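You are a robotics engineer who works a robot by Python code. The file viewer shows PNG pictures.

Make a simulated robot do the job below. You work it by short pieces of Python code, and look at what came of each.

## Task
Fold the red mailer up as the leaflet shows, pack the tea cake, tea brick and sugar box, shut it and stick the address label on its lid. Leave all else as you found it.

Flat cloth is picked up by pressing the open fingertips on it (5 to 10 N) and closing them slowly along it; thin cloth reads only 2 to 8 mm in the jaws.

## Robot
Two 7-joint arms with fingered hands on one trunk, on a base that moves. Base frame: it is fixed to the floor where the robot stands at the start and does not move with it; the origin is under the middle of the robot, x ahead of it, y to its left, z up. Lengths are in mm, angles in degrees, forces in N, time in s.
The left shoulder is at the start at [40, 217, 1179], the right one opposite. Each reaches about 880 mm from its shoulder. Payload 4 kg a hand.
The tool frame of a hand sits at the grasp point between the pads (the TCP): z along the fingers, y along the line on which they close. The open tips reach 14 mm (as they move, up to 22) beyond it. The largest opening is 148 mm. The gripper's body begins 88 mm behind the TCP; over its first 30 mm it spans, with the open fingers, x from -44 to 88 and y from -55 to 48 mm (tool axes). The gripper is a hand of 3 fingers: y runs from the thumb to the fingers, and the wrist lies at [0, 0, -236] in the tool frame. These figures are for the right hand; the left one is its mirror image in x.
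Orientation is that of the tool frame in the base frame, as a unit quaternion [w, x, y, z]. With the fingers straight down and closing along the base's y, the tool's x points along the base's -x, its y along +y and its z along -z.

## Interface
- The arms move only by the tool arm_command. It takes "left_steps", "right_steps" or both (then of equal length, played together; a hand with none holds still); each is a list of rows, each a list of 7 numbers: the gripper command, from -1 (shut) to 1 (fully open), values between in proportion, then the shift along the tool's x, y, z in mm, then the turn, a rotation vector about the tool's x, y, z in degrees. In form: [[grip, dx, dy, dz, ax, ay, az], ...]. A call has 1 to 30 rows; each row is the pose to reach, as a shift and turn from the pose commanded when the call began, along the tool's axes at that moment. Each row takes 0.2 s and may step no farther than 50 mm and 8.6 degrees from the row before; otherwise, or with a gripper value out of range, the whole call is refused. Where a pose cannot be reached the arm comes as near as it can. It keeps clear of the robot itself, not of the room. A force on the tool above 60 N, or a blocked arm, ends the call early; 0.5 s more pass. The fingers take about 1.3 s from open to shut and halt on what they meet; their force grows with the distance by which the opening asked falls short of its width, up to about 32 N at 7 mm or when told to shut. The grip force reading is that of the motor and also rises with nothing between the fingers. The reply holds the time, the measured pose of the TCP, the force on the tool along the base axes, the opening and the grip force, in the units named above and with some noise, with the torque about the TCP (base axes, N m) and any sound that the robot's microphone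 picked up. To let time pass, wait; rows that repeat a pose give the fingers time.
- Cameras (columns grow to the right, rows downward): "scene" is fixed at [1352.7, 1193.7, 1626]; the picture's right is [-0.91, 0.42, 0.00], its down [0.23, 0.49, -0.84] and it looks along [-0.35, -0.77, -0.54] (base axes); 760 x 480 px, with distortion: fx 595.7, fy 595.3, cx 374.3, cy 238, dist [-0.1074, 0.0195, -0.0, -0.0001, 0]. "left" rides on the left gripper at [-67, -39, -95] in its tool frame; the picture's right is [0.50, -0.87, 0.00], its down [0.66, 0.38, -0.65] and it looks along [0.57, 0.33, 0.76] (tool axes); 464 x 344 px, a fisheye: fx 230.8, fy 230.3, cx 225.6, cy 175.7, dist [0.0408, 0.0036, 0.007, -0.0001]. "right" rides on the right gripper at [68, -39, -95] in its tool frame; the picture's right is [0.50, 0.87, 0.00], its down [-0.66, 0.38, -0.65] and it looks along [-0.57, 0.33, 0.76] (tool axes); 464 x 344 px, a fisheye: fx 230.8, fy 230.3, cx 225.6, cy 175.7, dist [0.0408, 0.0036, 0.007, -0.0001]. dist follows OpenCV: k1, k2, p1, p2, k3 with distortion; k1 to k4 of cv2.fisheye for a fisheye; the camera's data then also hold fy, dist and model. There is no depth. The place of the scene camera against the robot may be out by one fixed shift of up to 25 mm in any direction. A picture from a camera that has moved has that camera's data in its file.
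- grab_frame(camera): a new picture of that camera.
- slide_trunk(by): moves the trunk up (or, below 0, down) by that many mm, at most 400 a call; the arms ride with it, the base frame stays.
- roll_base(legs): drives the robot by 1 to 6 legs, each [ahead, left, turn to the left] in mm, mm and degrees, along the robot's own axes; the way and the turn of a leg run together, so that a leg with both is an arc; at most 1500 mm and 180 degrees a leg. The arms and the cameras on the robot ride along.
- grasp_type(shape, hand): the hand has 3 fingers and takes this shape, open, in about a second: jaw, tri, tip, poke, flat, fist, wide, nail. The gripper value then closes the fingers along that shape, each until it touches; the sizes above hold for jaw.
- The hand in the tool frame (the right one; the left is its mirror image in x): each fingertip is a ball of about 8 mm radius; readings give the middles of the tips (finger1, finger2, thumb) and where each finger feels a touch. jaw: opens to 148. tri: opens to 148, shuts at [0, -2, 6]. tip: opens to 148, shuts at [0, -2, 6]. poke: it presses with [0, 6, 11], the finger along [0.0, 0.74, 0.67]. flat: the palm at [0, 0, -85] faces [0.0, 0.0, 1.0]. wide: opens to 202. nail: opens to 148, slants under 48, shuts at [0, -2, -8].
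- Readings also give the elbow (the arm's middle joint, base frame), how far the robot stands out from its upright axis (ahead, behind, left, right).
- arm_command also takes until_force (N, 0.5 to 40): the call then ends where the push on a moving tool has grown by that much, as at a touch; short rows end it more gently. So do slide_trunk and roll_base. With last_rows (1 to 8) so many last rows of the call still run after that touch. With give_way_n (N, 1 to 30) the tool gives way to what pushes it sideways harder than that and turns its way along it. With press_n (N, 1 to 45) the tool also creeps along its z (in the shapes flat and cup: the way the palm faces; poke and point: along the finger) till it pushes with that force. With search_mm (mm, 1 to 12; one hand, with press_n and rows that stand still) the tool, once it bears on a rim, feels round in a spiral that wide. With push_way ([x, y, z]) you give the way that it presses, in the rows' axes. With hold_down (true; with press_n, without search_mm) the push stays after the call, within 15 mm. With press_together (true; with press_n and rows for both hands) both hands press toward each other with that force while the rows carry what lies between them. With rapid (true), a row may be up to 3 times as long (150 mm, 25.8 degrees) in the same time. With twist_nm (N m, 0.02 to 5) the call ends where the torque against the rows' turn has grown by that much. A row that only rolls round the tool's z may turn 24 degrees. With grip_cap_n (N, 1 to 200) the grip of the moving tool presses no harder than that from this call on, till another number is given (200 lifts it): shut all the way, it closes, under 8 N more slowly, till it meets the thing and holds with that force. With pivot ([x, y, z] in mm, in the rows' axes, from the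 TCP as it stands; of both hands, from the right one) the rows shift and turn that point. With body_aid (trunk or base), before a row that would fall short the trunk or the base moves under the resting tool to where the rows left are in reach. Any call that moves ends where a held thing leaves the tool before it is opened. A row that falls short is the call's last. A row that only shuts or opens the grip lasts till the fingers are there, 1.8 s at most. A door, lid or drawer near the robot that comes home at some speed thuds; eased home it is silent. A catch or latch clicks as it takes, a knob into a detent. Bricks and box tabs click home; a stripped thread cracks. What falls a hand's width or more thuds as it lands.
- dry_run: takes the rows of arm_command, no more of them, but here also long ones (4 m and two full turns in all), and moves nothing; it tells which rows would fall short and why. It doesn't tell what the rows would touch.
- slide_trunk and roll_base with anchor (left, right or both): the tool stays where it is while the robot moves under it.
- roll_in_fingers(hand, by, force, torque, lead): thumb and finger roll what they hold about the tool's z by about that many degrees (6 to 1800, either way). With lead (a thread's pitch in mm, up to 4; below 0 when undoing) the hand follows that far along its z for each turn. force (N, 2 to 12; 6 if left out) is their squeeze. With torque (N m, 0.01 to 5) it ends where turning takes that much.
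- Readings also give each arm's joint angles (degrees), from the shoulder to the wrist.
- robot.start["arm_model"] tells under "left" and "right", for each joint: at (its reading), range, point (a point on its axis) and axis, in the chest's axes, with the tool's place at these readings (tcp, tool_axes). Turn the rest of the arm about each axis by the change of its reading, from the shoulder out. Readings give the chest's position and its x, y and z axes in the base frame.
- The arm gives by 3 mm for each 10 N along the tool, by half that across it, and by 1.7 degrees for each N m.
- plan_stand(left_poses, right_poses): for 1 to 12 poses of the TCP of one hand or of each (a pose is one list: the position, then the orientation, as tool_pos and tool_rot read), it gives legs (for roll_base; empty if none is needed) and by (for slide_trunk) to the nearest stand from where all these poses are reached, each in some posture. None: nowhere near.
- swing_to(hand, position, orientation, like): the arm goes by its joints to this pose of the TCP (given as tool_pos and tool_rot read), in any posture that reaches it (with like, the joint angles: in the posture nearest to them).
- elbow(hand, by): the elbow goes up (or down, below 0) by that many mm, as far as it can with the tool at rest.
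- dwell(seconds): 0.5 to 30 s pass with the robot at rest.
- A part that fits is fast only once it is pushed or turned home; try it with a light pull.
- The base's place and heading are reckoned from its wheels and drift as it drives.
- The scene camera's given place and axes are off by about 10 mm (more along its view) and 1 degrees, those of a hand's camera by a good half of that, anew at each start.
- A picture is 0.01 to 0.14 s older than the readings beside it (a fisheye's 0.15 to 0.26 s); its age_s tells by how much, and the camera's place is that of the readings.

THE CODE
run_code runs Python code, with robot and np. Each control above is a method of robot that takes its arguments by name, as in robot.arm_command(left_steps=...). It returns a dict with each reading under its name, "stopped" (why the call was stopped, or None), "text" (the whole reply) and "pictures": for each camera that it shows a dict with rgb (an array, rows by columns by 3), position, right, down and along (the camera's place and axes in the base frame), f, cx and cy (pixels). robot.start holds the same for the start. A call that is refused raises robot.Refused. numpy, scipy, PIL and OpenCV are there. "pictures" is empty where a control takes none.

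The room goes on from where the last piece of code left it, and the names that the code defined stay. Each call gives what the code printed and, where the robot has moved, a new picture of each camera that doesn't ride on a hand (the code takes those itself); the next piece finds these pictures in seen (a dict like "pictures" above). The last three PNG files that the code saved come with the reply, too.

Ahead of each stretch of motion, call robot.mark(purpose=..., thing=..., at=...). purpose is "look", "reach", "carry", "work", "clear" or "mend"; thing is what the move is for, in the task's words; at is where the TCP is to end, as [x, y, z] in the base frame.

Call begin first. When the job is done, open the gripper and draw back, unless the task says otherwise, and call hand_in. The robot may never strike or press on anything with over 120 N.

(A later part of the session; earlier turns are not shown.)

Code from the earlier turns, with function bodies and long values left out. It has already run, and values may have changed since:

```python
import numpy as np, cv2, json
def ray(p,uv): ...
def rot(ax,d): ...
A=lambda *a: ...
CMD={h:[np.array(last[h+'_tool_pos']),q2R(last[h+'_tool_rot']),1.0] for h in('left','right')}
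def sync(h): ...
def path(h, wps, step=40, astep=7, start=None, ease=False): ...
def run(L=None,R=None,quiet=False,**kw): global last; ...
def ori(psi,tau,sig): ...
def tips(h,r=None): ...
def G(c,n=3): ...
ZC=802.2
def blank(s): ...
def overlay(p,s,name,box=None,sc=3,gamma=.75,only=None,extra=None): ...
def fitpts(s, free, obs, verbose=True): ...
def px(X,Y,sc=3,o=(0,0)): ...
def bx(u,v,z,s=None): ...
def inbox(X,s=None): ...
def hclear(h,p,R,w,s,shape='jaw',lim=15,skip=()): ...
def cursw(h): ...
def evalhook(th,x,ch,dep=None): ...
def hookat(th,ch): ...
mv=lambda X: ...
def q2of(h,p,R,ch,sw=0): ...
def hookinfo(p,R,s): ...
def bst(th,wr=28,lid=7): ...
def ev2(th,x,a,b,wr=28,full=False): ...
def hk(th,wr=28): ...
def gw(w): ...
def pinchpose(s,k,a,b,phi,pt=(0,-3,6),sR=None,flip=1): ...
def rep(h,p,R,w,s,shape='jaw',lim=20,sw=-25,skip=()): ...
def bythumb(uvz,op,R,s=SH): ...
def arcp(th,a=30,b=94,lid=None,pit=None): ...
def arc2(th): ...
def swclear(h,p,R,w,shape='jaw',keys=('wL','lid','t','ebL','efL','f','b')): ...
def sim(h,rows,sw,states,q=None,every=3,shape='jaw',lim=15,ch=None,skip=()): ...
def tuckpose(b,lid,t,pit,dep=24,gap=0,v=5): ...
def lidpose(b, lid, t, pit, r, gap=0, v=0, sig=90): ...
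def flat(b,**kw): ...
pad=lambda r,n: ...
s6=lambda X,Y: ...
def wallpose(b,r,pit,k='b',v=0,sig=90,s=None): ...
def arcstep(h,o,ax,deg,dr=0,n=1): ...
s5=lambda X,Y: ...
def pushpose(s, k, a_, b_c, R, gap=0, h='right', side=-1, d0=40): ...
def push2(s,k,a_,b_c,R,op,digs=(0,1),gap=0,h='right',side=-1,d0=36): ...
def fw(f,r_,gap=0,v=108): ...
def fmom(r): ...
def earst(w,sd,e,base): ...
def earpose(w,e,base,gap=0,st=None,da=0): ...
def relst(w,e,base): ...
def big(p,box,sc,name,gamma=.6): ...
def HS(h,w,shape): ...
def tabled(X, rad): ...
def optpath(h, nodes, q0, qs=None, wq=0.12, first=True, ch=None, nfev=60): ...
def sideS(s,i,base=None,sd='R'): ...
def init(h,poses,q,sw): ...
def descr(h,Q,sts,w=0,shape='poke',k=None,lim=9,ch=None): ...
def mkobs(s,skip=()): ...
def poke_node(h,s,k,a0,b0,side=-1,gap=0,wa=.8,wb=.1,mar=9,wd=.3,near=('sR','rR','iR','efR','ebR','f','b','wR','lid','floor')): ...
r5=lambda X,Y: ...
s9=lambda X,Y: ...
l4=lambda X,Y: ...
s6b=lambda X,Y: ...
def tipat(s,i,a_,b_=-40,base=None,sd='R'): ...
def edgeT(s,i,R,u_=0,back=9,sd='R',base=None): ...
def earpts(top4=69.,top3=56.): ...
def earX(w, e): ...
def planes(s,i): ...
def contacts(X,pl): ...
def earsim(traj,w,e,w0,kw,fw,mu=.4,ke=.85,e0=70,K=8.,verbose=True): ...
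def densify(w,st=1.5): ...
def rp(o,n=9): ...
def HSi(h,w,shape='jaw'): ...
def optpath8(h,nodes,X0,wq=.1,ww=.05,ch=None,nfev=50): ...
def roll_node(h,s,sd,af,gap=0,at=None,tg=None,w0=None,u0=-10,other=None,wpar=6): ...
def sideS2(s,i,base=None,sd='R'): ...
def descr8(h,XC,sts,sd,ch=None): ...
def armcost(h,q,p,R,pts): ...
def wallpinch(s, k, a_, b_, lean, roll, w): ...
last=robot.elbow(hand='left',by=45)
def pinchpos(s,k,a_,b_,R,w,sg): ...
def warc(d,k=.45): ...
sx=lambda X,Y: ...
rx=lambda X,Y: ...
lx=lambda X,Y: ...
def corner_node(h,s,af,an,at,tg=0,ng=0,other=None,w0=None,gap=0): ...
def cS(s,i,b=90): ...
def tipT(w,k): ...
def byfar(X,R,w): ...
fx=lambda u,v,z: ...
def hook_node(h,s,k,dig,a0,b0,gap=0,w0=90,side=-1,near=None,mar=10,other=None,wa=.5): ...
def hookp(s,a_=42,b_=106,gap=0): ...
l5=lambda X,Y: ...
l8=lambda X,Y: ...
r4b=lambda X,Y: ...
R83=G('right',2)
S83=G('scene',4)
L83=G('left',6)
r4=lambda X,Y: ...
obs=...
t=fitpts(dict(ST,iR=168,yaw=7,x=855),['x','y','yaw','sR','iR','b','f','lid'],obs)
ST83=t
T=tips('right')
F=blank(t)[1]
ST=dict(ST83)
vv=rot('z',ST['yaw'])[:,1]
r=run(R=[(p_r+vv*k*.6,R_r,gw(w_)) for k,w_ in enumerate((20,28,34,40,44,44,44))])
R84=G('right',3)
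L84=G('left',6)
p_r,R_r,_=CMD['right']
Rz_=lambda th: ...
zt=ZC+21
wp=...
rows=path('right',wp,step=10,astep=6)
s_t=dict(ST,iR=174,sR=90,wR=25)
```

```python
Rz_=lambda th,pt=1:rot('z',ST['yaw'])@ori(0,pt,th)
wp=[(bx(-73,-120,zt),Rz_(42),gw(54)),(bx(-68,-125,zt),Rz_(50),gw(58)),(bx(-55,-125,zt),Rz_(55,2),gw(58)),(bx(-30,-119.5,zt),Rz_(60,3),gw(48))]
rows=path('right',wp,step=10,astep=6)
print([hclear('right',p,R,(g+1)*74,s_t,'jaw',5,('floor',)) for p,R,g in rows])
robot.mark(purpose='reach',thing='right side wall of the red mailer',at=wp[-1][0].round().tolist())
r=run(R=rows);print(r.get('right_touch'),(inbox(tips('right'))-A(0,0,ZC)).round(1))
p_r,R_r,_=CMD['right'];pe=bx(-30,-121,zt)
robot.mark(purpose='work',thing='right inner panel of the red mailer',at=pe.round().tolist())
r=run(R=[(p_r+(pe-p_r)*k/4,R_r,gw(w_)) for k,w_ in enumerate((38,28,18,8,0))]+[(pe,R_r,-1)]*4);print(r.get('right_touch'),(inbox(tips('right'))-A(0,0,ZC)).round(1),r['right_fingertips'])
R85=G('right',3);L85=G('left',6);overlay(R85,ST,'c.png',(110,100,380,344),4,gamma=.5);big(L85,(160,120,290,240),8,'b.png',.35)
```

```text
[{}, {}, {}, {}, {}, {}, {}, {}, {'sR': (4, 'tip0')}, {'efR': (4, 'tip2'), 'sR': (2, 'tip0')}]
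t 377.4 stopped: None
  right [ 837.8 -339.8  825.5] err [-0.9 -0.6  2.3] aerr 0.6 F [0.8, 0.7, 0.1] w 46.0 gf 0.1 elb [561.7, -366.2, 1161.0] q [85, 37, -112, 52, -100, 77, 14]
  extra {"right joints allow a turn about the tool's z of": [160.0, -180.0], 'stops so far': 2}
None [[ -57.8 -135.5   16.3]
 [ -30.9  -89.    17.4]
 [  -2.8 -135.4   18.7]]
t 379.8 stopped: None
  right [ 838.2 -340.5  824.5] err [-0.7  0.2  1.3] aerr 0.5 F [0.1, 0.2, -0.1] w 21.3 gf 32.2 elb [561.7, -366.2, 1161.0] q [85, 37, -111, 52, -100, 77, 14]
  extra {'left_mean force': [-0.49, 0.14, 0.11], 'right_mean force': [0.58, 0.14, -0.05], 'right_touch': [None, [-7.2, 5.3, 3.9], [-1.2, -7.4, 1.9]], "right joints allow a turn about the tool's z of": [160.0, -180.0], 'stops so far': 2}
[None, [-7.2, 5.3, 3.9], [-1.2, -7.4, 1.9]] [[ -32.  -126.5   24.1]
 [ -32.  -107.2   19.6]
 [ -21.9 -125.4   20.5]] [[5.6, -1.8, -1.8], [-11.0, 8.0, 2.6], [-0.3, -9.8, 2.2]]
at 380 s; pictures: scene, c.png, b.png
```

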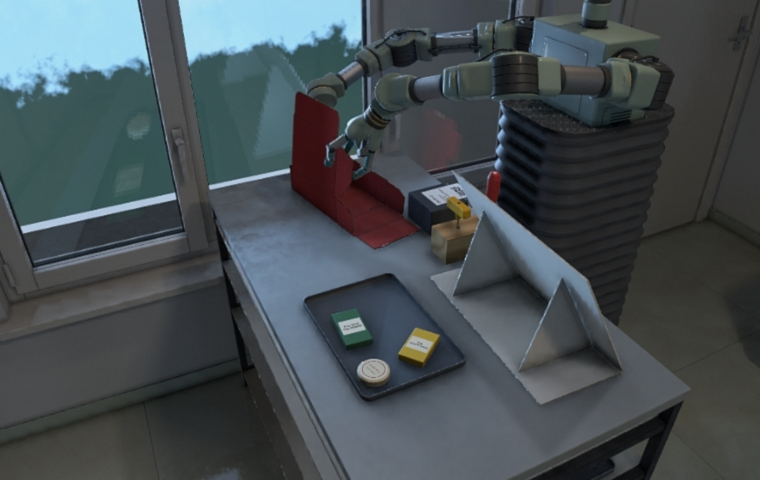

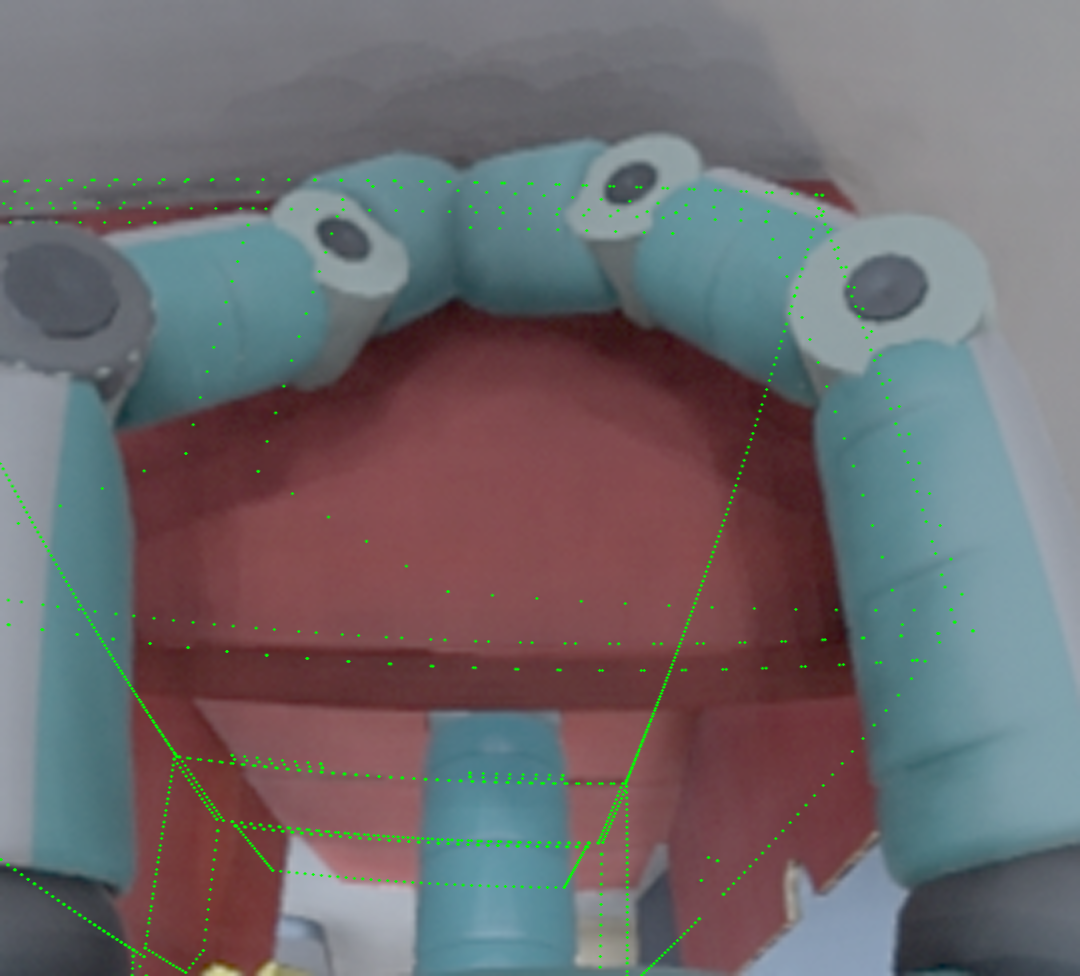

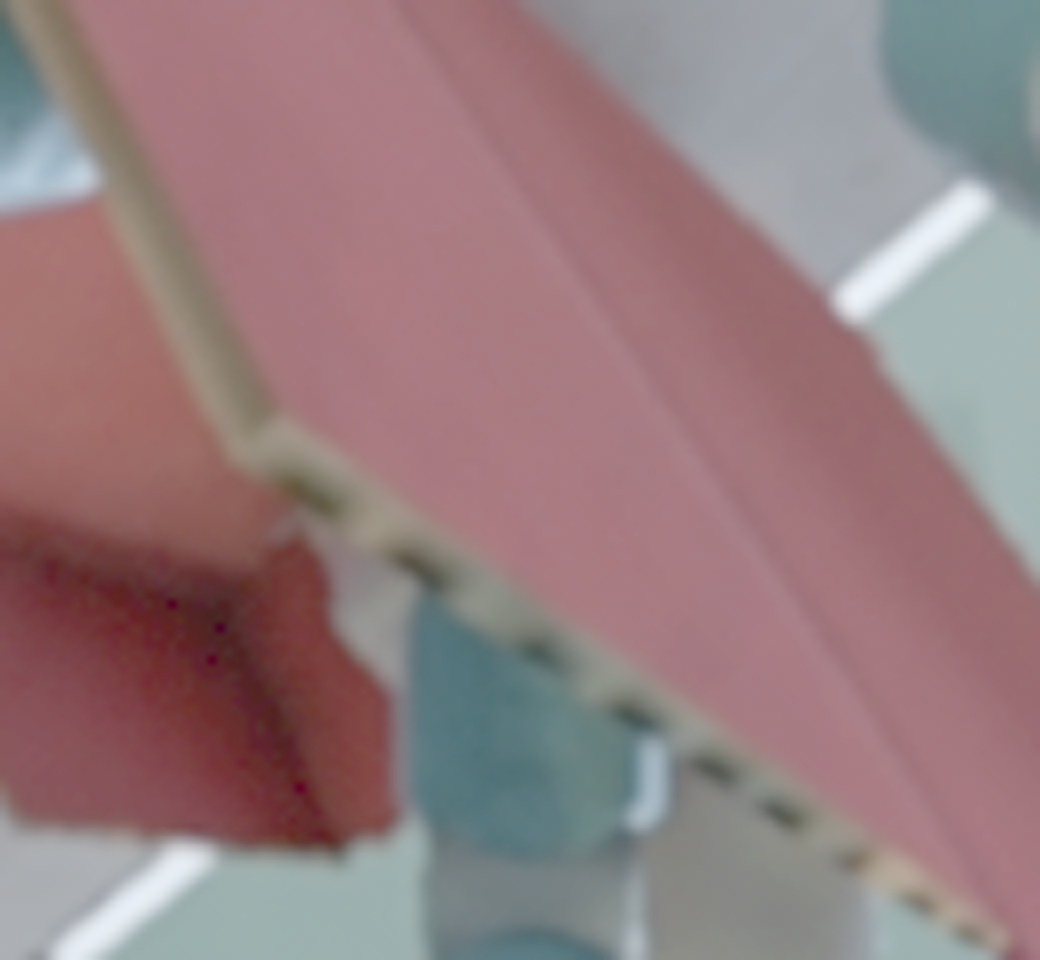

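```python
import inspect
S86=G('scene',4);R86=G('right',4);L86=G('left',4)
big(S86,(250,90,470,250),6,'s.png',.8);big(R86,(0,0,464,344),3,'r.png');big(L86,(0,0,464,344),3,'l.png')
print(ST); print(last['text'])
```

```text
{'x': 854.1357613773182, 'y': -216.9741023871546, 'yaw': 6.890039687981705, 'z': 802.2, 'f': 91.89735143082295, 'b': 93.31924239892437, 'lid': 5.033833368324693, 'wR': 25, 't': 0, 'ebR': 89, 'efR': 89, 'sR': 91.46063031605537, 'iR': 180.82113160502126}
clock: 379.8
left_tool_pos: [877.9, -67.3, 978.5]
left_tool_rot: [0.01, 0.692, -0.656, 0.301]
left_wrist_force: [0.1, -0.2, -0.2]
left_mean force: [-0.49, 0.14, 0.11]
left_wrist_torque: [-0.02, 0.0, -0.04]
left_width: 50.3
left_gripper_force: 0.0
left_shape: jaw
left_fingertips: [[-29.6, 16.3, 5.6], [30.0, 16.9, 6.0], [0.5, -33.6, 6.3]]
left_joint angles: [101.0, 2.4, -115.5, 69.6, -97.7, 44.2, 63.7]
left_elbow: [625.9, 255.4, 1255.1]
right_tool_pos: [838.2, -340.5, 824.5]
right_tool_rot: [0.019, -0.551, 0.834, -0.011]
right_wrist_force: [0.1, 0.2, -0.1]
right_mean force: [0.58, 0.14, -0.05]
right_wrist_torque: [0.02, 0.01, -0.08]
right_width: 21.3
right_gripper_force: 32.2
right_shape: jaw
right_fingertips: [[5.6, -1.8, -1.8], [-11.0, 8.0, 2.6], [-0.3, -9.8, 2.2]]
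right_touch: [-, [-7.2, 5.3, 3.9], [-1.2, -7.4, 1.9]]
right_joint angles: [85.0, 37.2, -111.4, 51.9, -100.0, 77.4, 13.5]
right_elbow: [561.7, -366.2, 1161.0]
right joints allow a turn about the tool's z of: [160.0, -180.0]
trunk travel left (down, up): [-369.0, 137.0]
robot x, y, heading: [222.1, 58.4, -1.0]
stands out: [708.0, 276.0, 282.0, 494.0]
chest position: [229.1, 53.3, 1196.5]
chest axes: [[0.9998, -0.0173, -0.0055], [0.0174, 0.9998, 0.0016], [0.0055, -0.0017, 1.0]]
stops so far: 2
at 380 s; pictures: s.png, r.png, l.png
```

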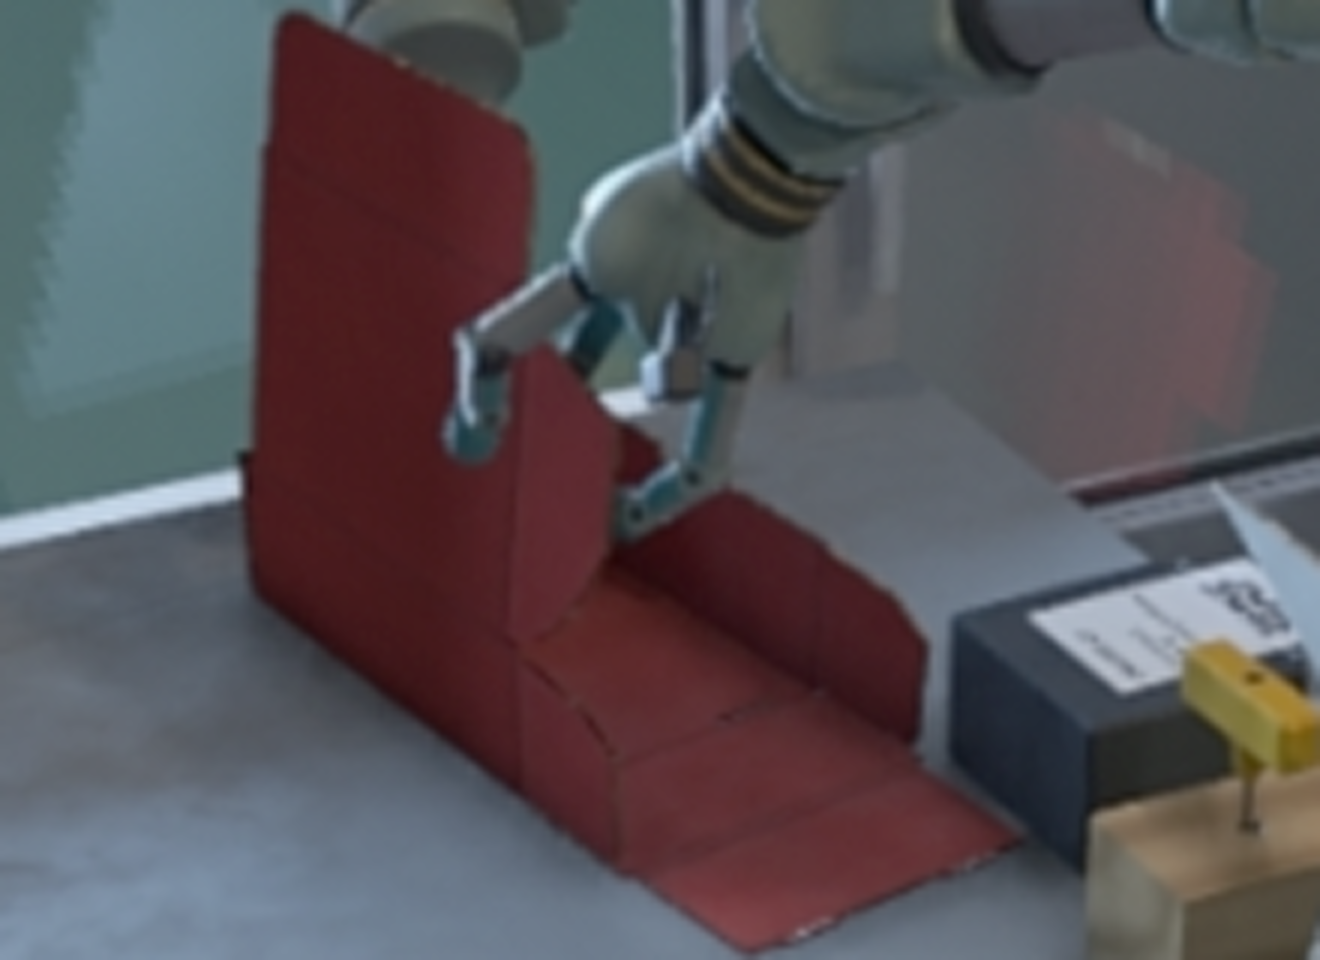

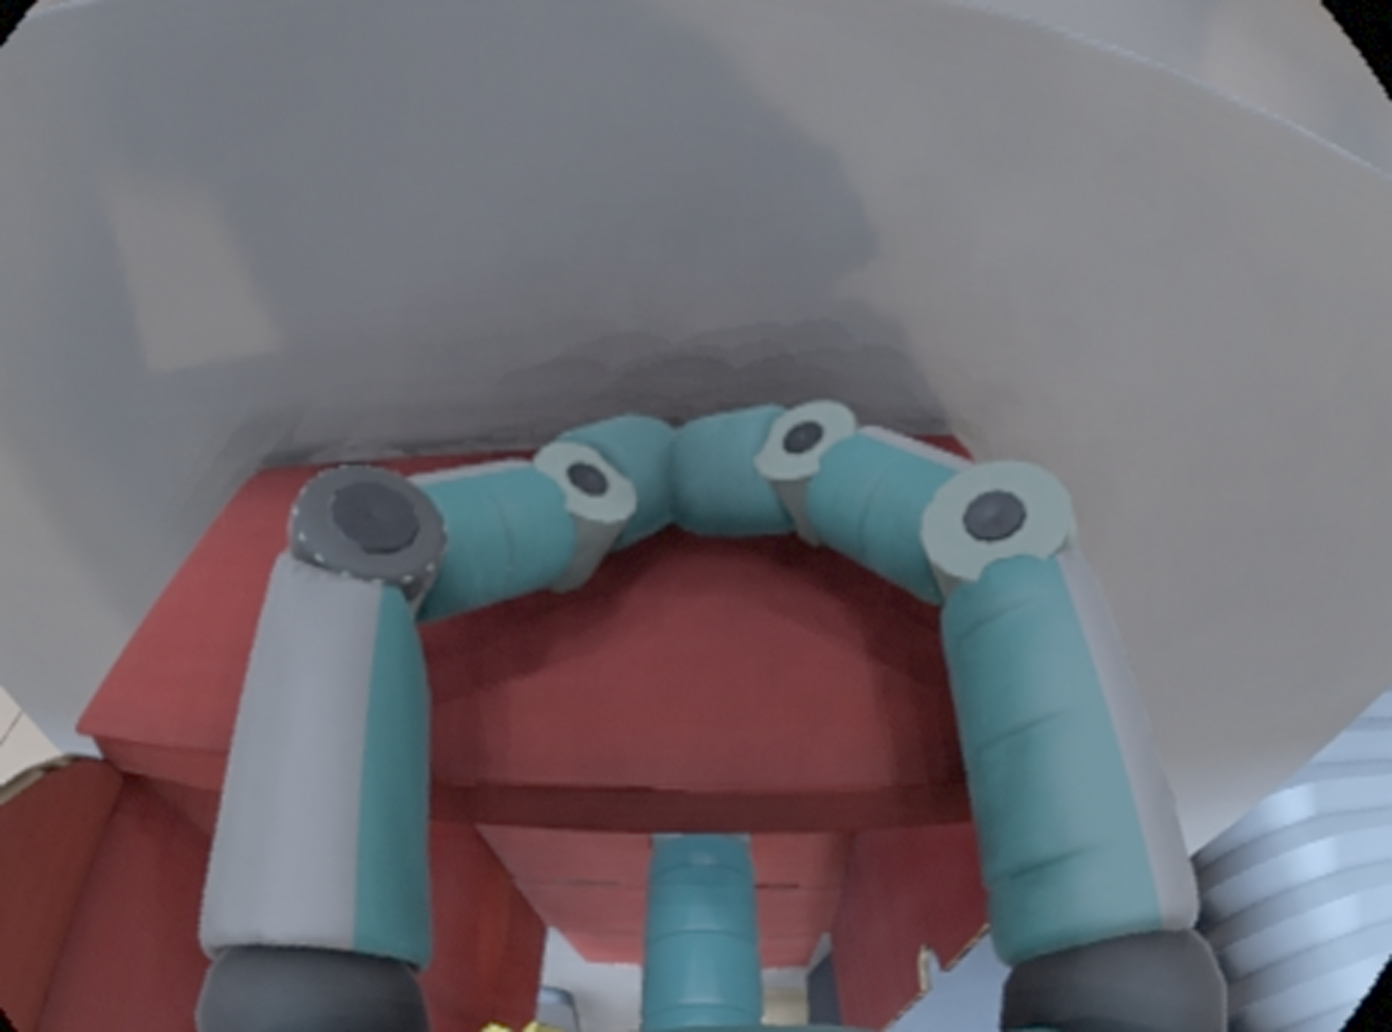

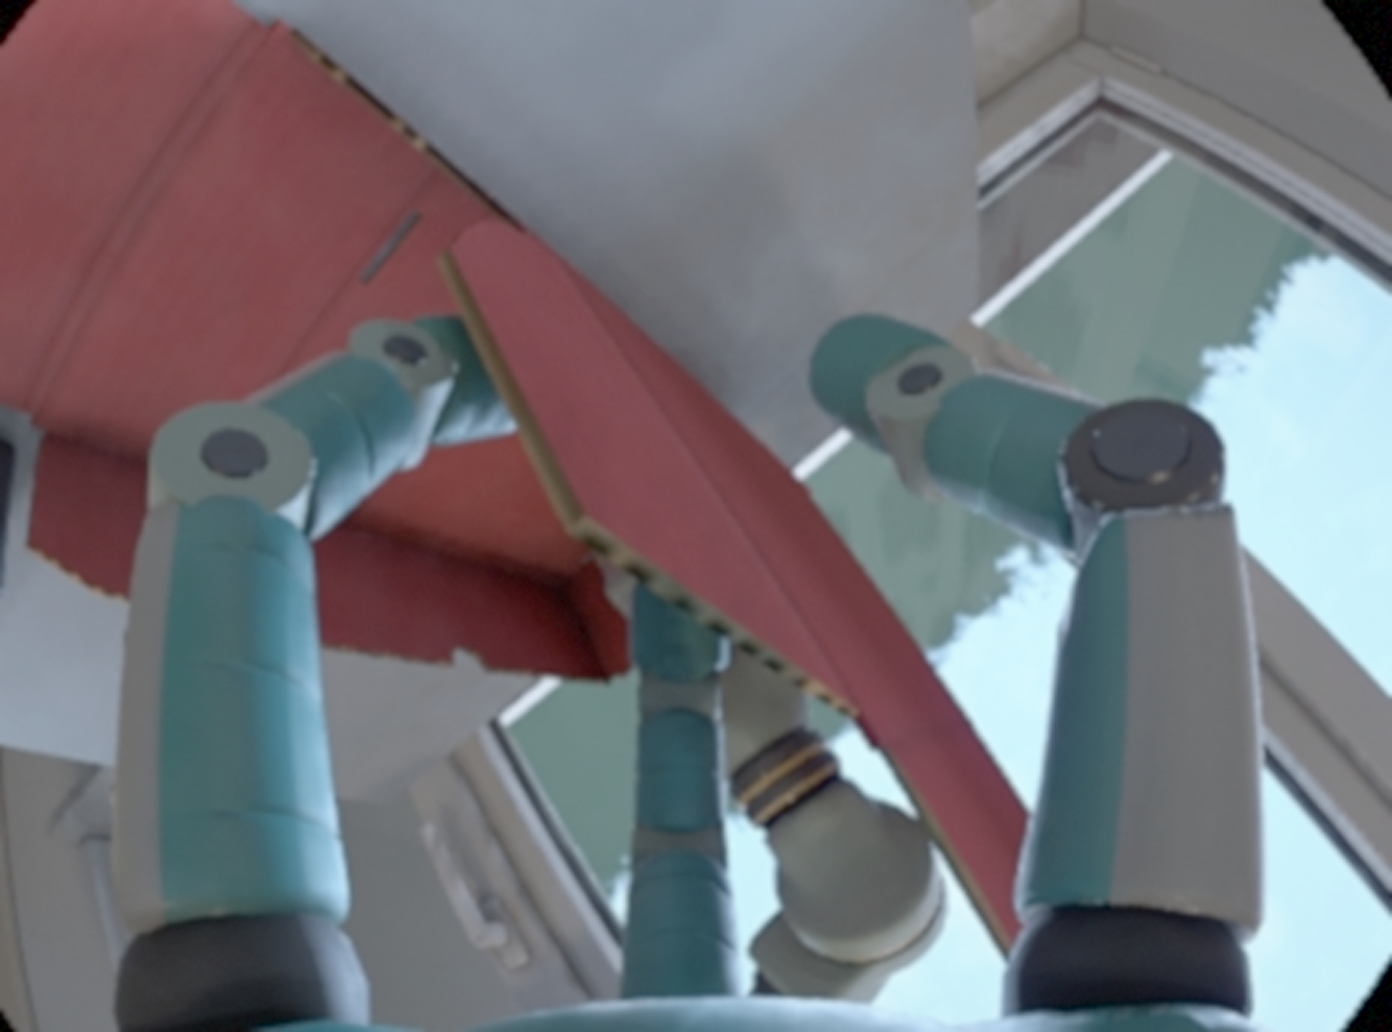

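```python
sx=lambda X,Y:px(X,Y,6,(250,90))
s0=dict(ST,yaw=14,x=845,y=-222)
obs=[(S86,'iL',1,sx(1024,841)),(S86,'iL',2,sx(750,951)),(S86,'floor',3,sx(257,590)),(S86,'floor',2,sx(522,795)),
(S86,'lid',3,sx(513,640)) ,(S86,'f',(73.5,-120.5),sx(733,490)),(S86,'efL',3,sx(926,645)),(S86,'ebL',2,sx(622,866)),(S86,'ebL',3,sx(616,762)),
(L86,'f',(73.5,-120.5),px(608,680)),(L86,'efL',3,px(28,546)),(L86,'sL',1,px(35,427)),
(R86,'sR',0,px(962,437)),(R86,'sR',3,px(258,469)),(R86,'sR',2,px(80,728))]
obs=[o for o in obs if not(o[0] is L86 and o[1]=='sL')]
S1=fitpts(s0,['x','y','yaw','f','b','efL','ebL','sL','sR'],obs)
overlay(S86,S1,'s.png',(250,90,470,250),6,.8);overlay(R86,S1,'r.png');overlay(L86,S1,'l.png')
```

```text
{'x': 840.3, 'y': -214.9, 'yaw': 11.4, 'f': 84.6, 'b': 93.9, 'efL': 1.2, 'ebL': -0.2, 'sL': 1.2, 'sR': 89.2} res [ -0.6  -0.1  -0.7   0.1  -1.1   0.1   0.3   1.6  -0.6  -0.2 -32.2 -20.4   0.   -0.3  -1.2  -0.4   0.5  -1.2  -0.    0.9   1.6   0.4  -0.7   0.3
   1.3   1.3   1.2  -1.1]
at 380 s; pictures: s.png, r.png, l.png
```

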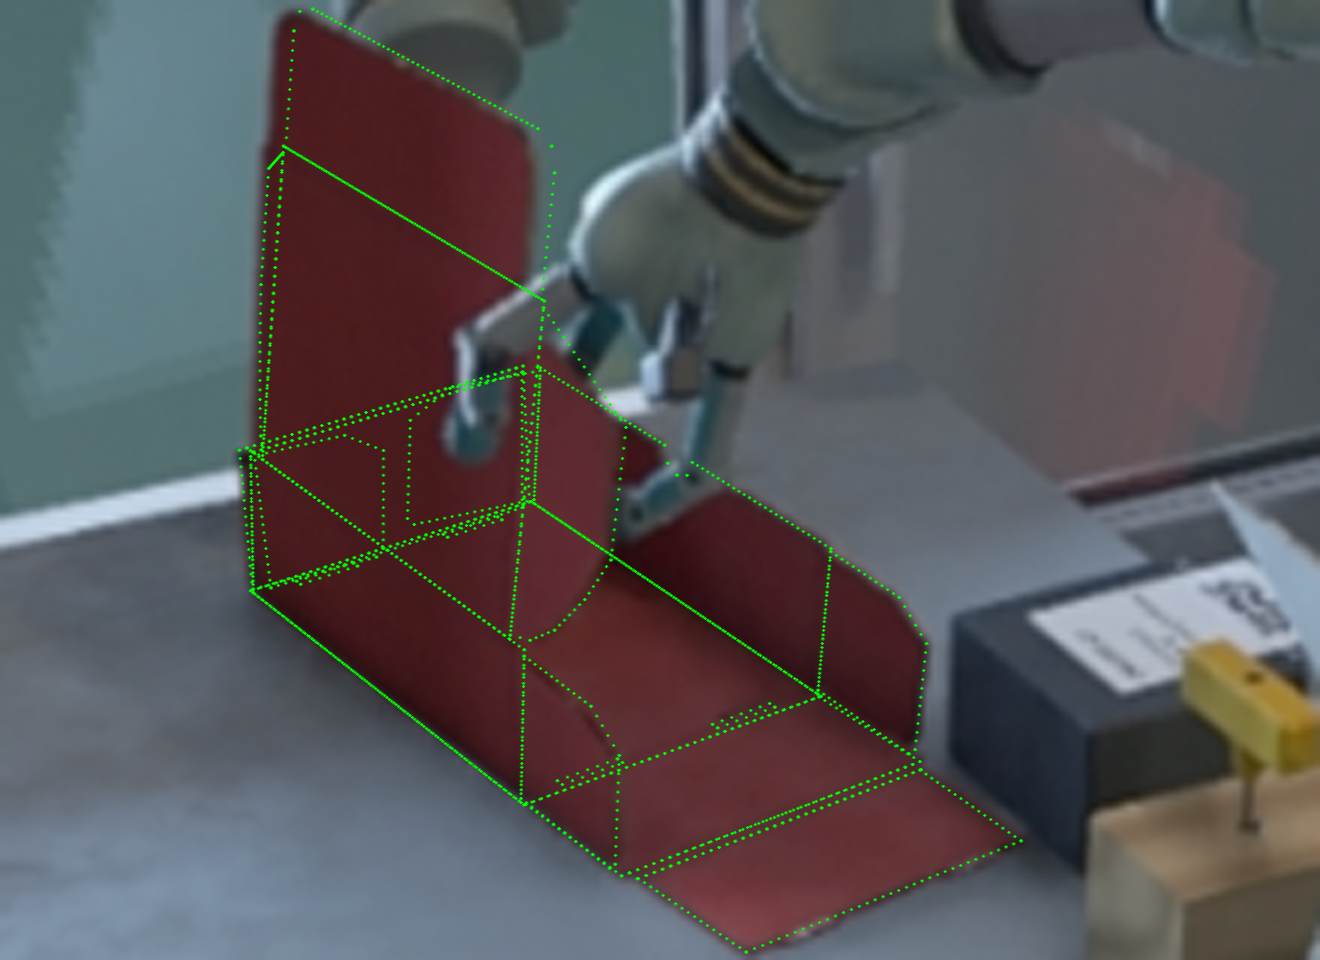

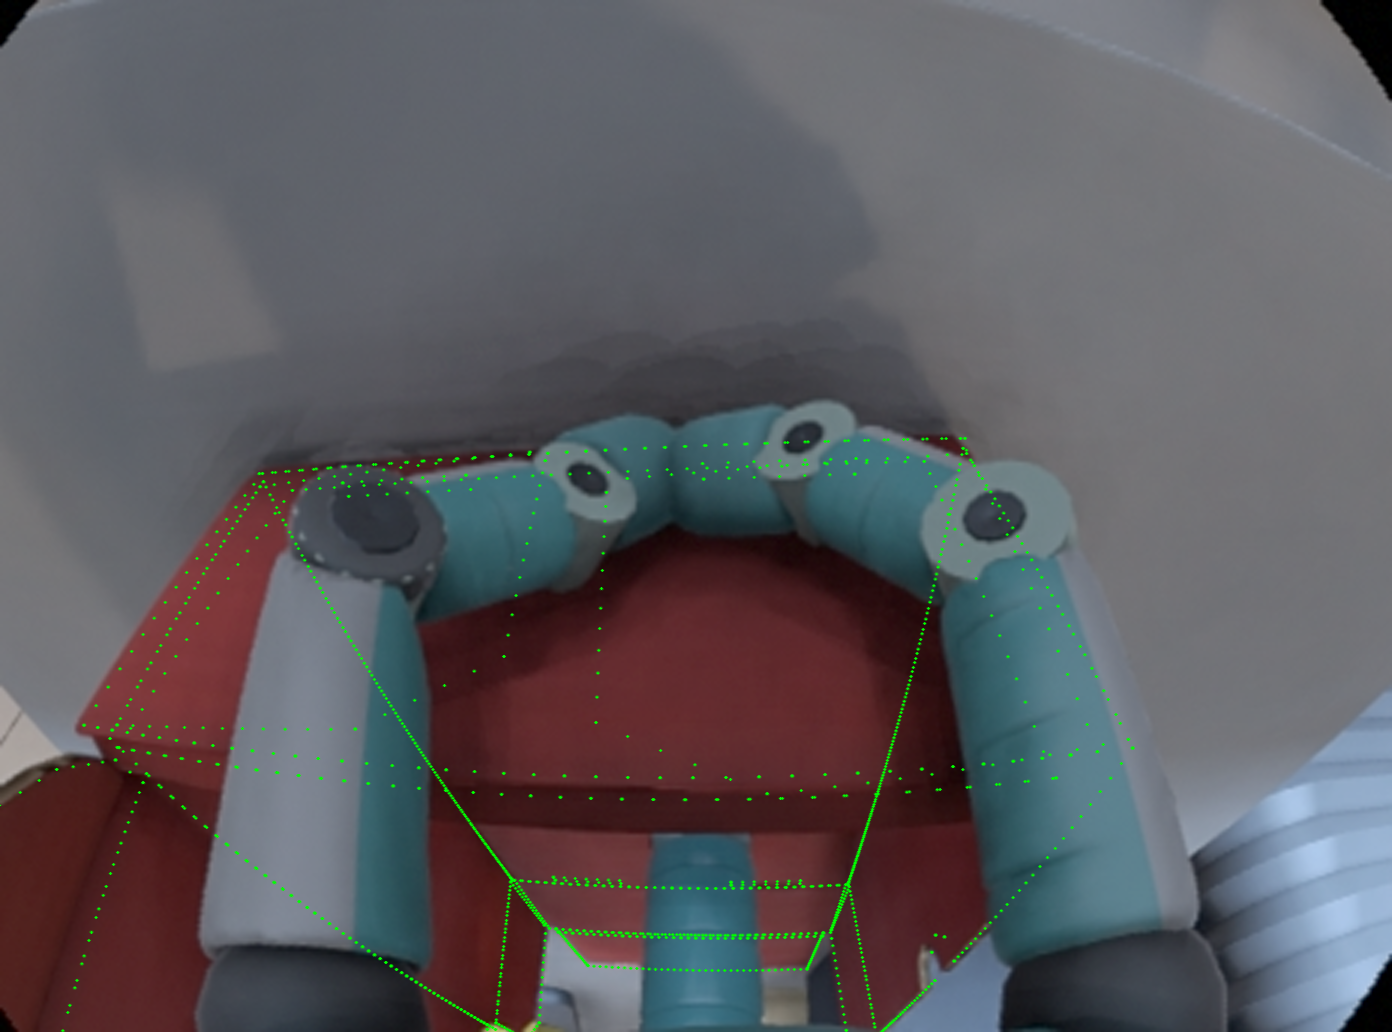

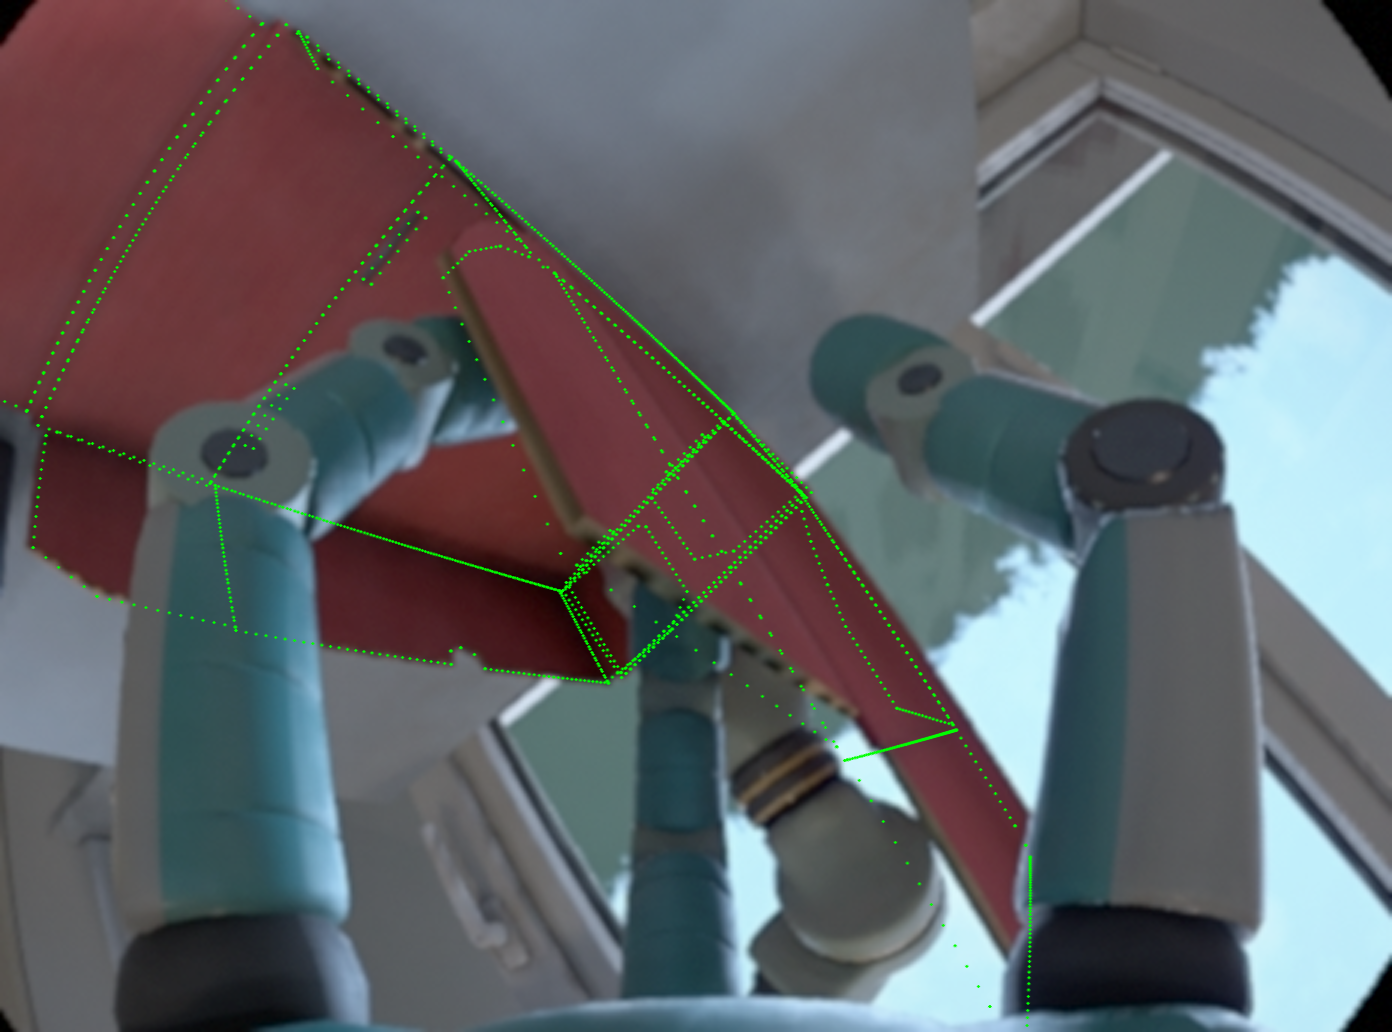

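```python
src=inspect.getsource(blank).replace("Rz=rot('z',s['yaw']);","Rz=rot('z',s['yaw'])@rot('y',g('pitch'))@rot('x',g('roll'));")
import linecache
def redefine(src,name):
    fn='<%s_%d>'%(name,len(linecache.cache));linecache.cache[fn]=(len(src),None,src.splitlines(True),fn);exec(compile(src,fn,'exec'),globals())
redefine(src,'blank')
obs=[(S86,'iL',1,sx(1024,841)),(S86,'iL',2,sx(750,951)),(S86,'floor',3,sx(257,590)),(S86,'floor',2,sx(522,795)),
(S86,'lid',3,sx(513,640)) ,(S86,'efL',3,sx(926,645)),(S86,'ebL',2,sx(622,866)),(S86,'ebL',3,sx(616,762)),(S86,'lid',1,sx(268,148)),
(L86,'f',(73.5,-120.5),px(608,680)),(L86,'efL',3,px(28,546)),(L86,'sL',1,px(35,425)),(L86,'sL',2,px(262,26)),(L86,'floor',0,px(563,590)),(L86,'wL',4,px(443,255)),(L86,'wL',5,px(578,522)),
(L86,'slotLb',(58,116.5),px(416,214)),(L86,'slotLb',(26,116.5),px(364,281)),
(R86,'sR',0,px(962,437)),(R86,'sR',3,px(258,469)),(R86,'sR',2,px(80,728)),(R86,'iL',1,px(808,966)),(R86,'iL',2,px(586,962))]
obs[11]=(L86,'sL',1,px(35,425))
S2=fitpts(dict(S1,pitch=-2,roll=0,z=806),['x','y','z','yaw','pitch','roll','f','b','efL','ebL','sL','sR','lid','wL'],obs)
overlay(S86,S2,'s.png',(250,90,470,250),6,.8);overlay(R86,S2,'r.png');overlay(L86,S2,'l.png');print(blank(S2)[0]['floor'])
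```

```text
{'x': 839.7, 'y': -214.3, 'z': 802.0, 'yaw': 11.7, 'pitch': -0.4, 'roll': -0.3, 'f': 86.1, 'b': 91.6, 'efL': 0.3, 'ebL': -0.7, 'sL': 1.3, 'sR': 87.7, 'lid': 4.8, 'wL': 0.5} res [ 0.1  0.4  0.2  0.4 -1.  -0.1  0.9  1.7 -0.7  0.2  0.6  0.2 -0.8 -0.1  0.4 -0.6  0.3 -0.2  0.3  0.4  0.6  0.   0.3  0.   5.9 -0.  -0.6  0.2  0.9
  1.4 -0.3 -0.6  0.4  0.4 -0.3  0.3 -0.9  0.5  1.2  3.3  0.2 -0.2  0.5 -0.1  1.6  0.8]
[[ 785.2 -351.2  802.1]
 [ 735.4 -110.3  800.7]
 [ 894.1  -77.5  801.9]
 [ 943.9 -318.4  803.2]]
at 380 s; pictures: s.png, r.png, l.png
```

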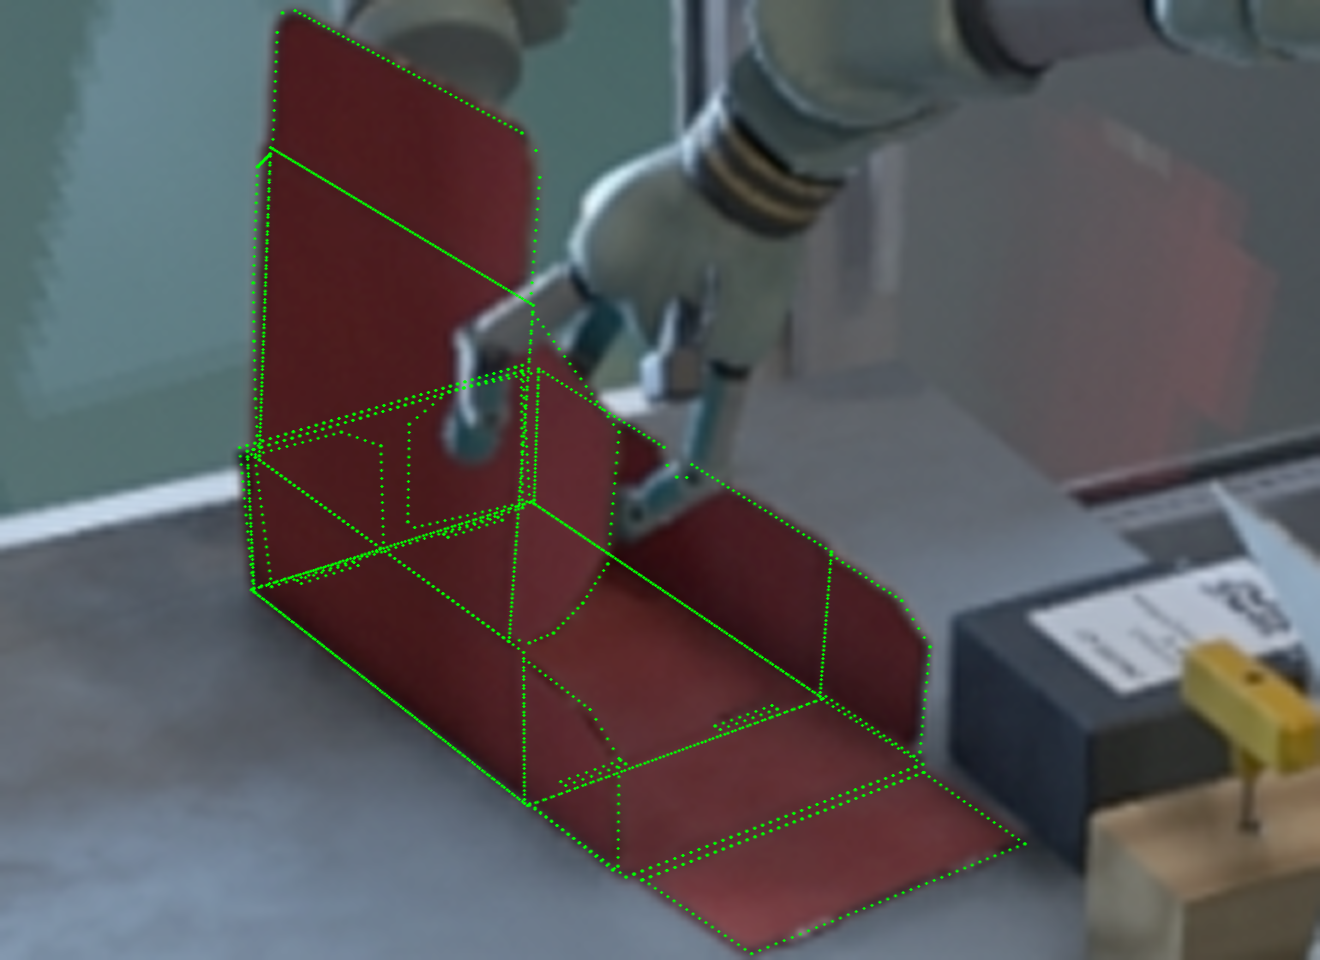

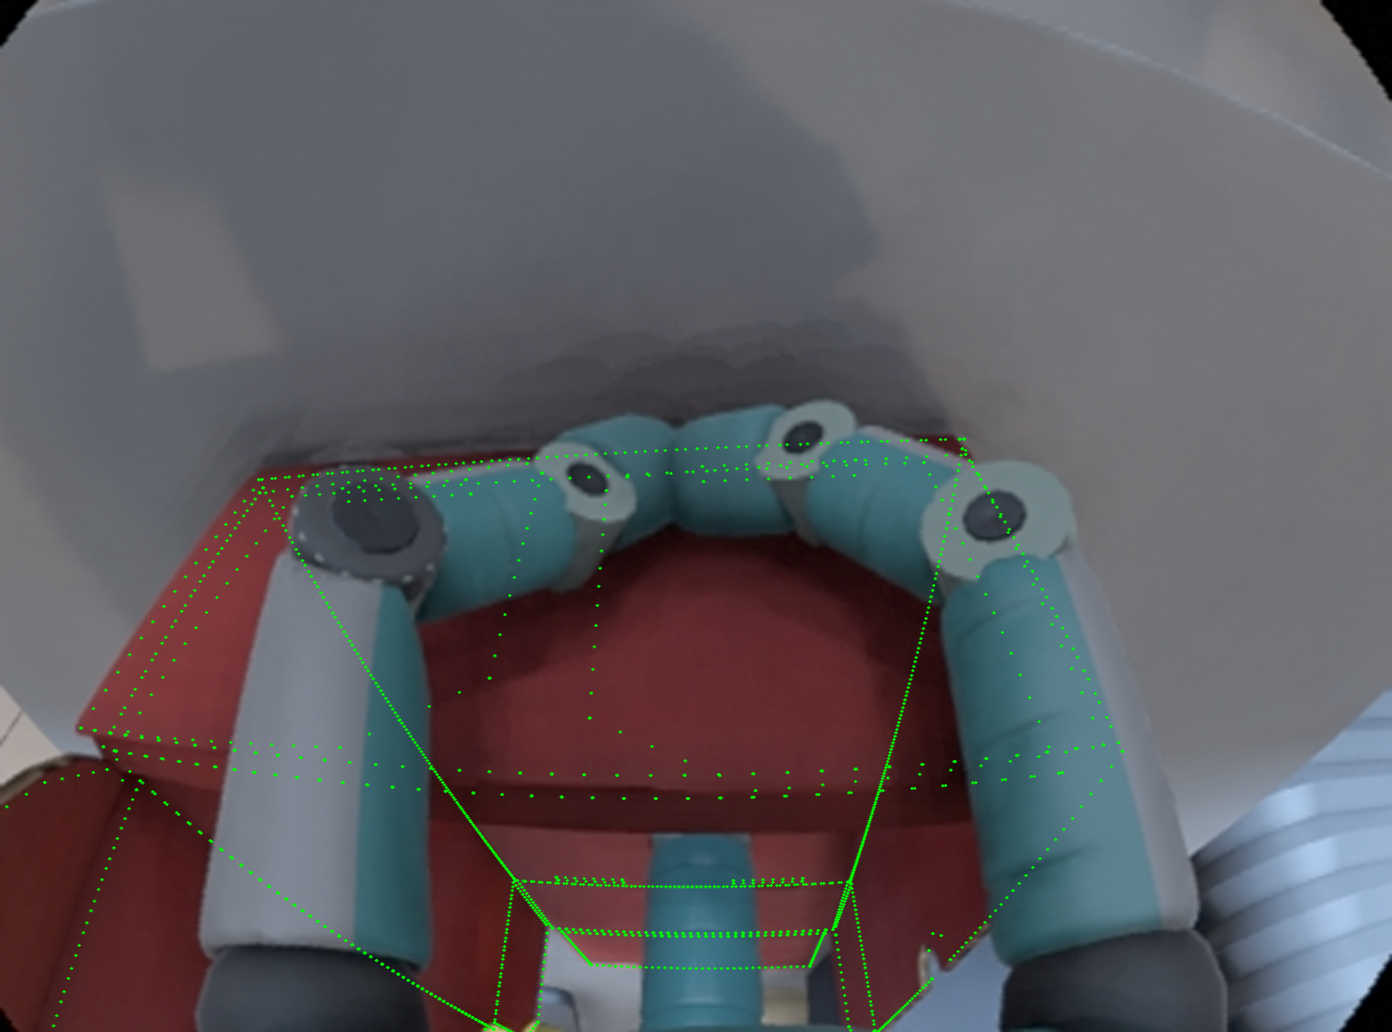

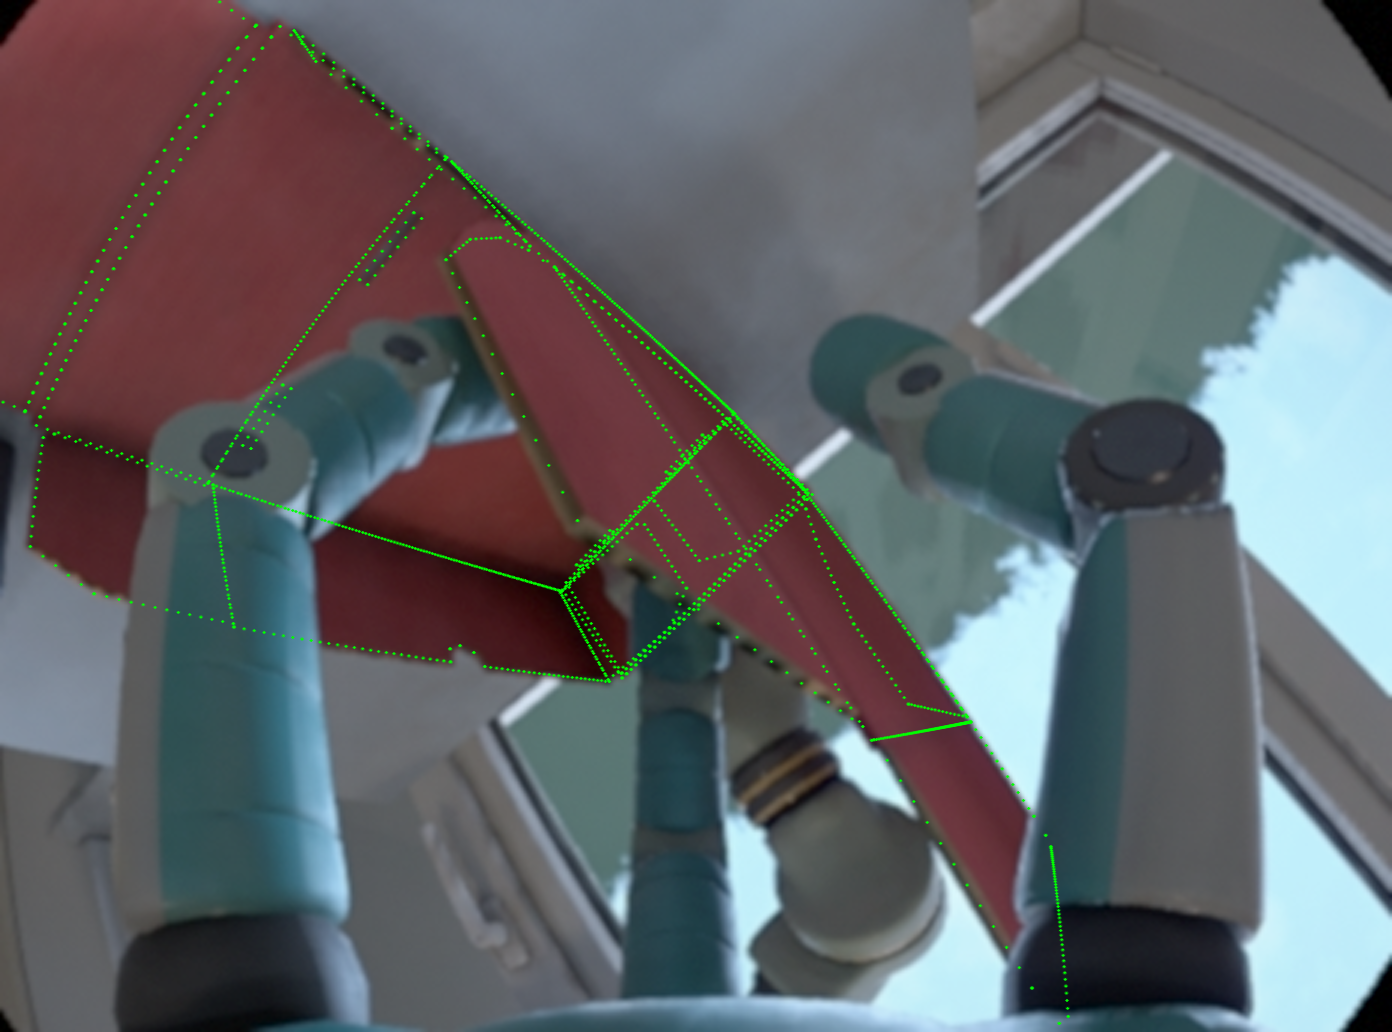

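```python
ST=dict(S2,pitch=0,roll=0,z=802.2)
c=inbox(R86['position']);print('cam',c)
for nm,uv in (('outer',px(700,790)),('inner',px(700,831)),('outer',px(500,787)),('inner',px(500,825)),('outer',px(900,787)),('inner',px(900,828)),('bottom',px(450,458)),('bottom',px(920,436)),('o-back',px(80,728)),('i-back',px(120,770))):
    d=ray(R86,uv)[0]@rot('z',ST['yaw'])
    print(nm,[ (c+d*(z-c[2])/d[2]).round(1).tolist() for z in ((875,877,879,881,883) if nm!='bottom' else (800,802,804))])
print(inbox(tips('right')))
big(R86,(0,200,464,344),3,'r.png',.5)
big(R86,(0,130,160,300),8,'r2.png',.5)
big(L86,(150,160,240,240),12,'l.png',.45)
```

```text
cam [ -33.7 -201.8  919.9]
outer [[-27.2, -117.0, 875.0], [-27.5, -120.8, 877.0], [-27.8, -124.5, 879.0], [-28.1, -128.3, 881.0], [-28.3, -132.1, 883.0]]
inner [[-26.3, -103.5, 875.0], [-26.7, -107.9, 877.0], [-27.0, -112.3, 879.0], [-27.3, -116.7, 881.0], [-27.7, -121.1, 883.0]]
outer [[1.2, -116.5, 875.0], [-0.3, -120.3, 877.0], [-1.9, -124.1, 879.0], [-3.4, -127.9, 881.0], [-5.0, -131.7, 883.0]]
inner [[5.2, -103.3, 875.0], [3.5, -107.7, 877.0], [1.7, -112.1, 879.0], [0.0, -116.5, 881.0], [-1.7, -120.9, 883.0]]
outer [[-54.5, -115.6, 875.0], [-53.6, -119.4, 877.0], [-52.7, -123.3, 879.0], [-51.7, -127.1, 881.0], [-50.8, -131.0, 883.0]]
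inner [[-56.9, -101.8, 875.0], [-55.8, -106.3, 877.0], [-54.8, -110.7, 879.0], [-53.8, -115.2, 881.0], [-52.7, -119.6, 883.0]]
bottom [[29.4, -122.5, 800.0], [28.4, -123.9, 802.0], [27.3, -125.2, 804.0]]
bottom [[-72.0, -122.5, 800.0], [-71.4, -123.8, 802.0], [-70.7, -125.1, 804.0]]
o-back [[88.5, -119.6, 875.0], [83.0, -123.3, 877.0], [77.6, -127.0, 879.0], [72.1, -130.6, 881.0], [66.7, -134.3, 883.0]]
i-back [[90.1, -104.8, 875.0], [84.6, -109.1, 877.0], [79.1, -113.4, 879.0], [73.6, -117.8, 881.0], [68.0, -122.1, 883.0]]
[[ -28.8 -128.9  826.3]
 [ -27.2 -109.7  821.8]
 [ -18.7 -128.6  822.7]]
at 380 s; pictures: r.png, r2.png, l.png
```

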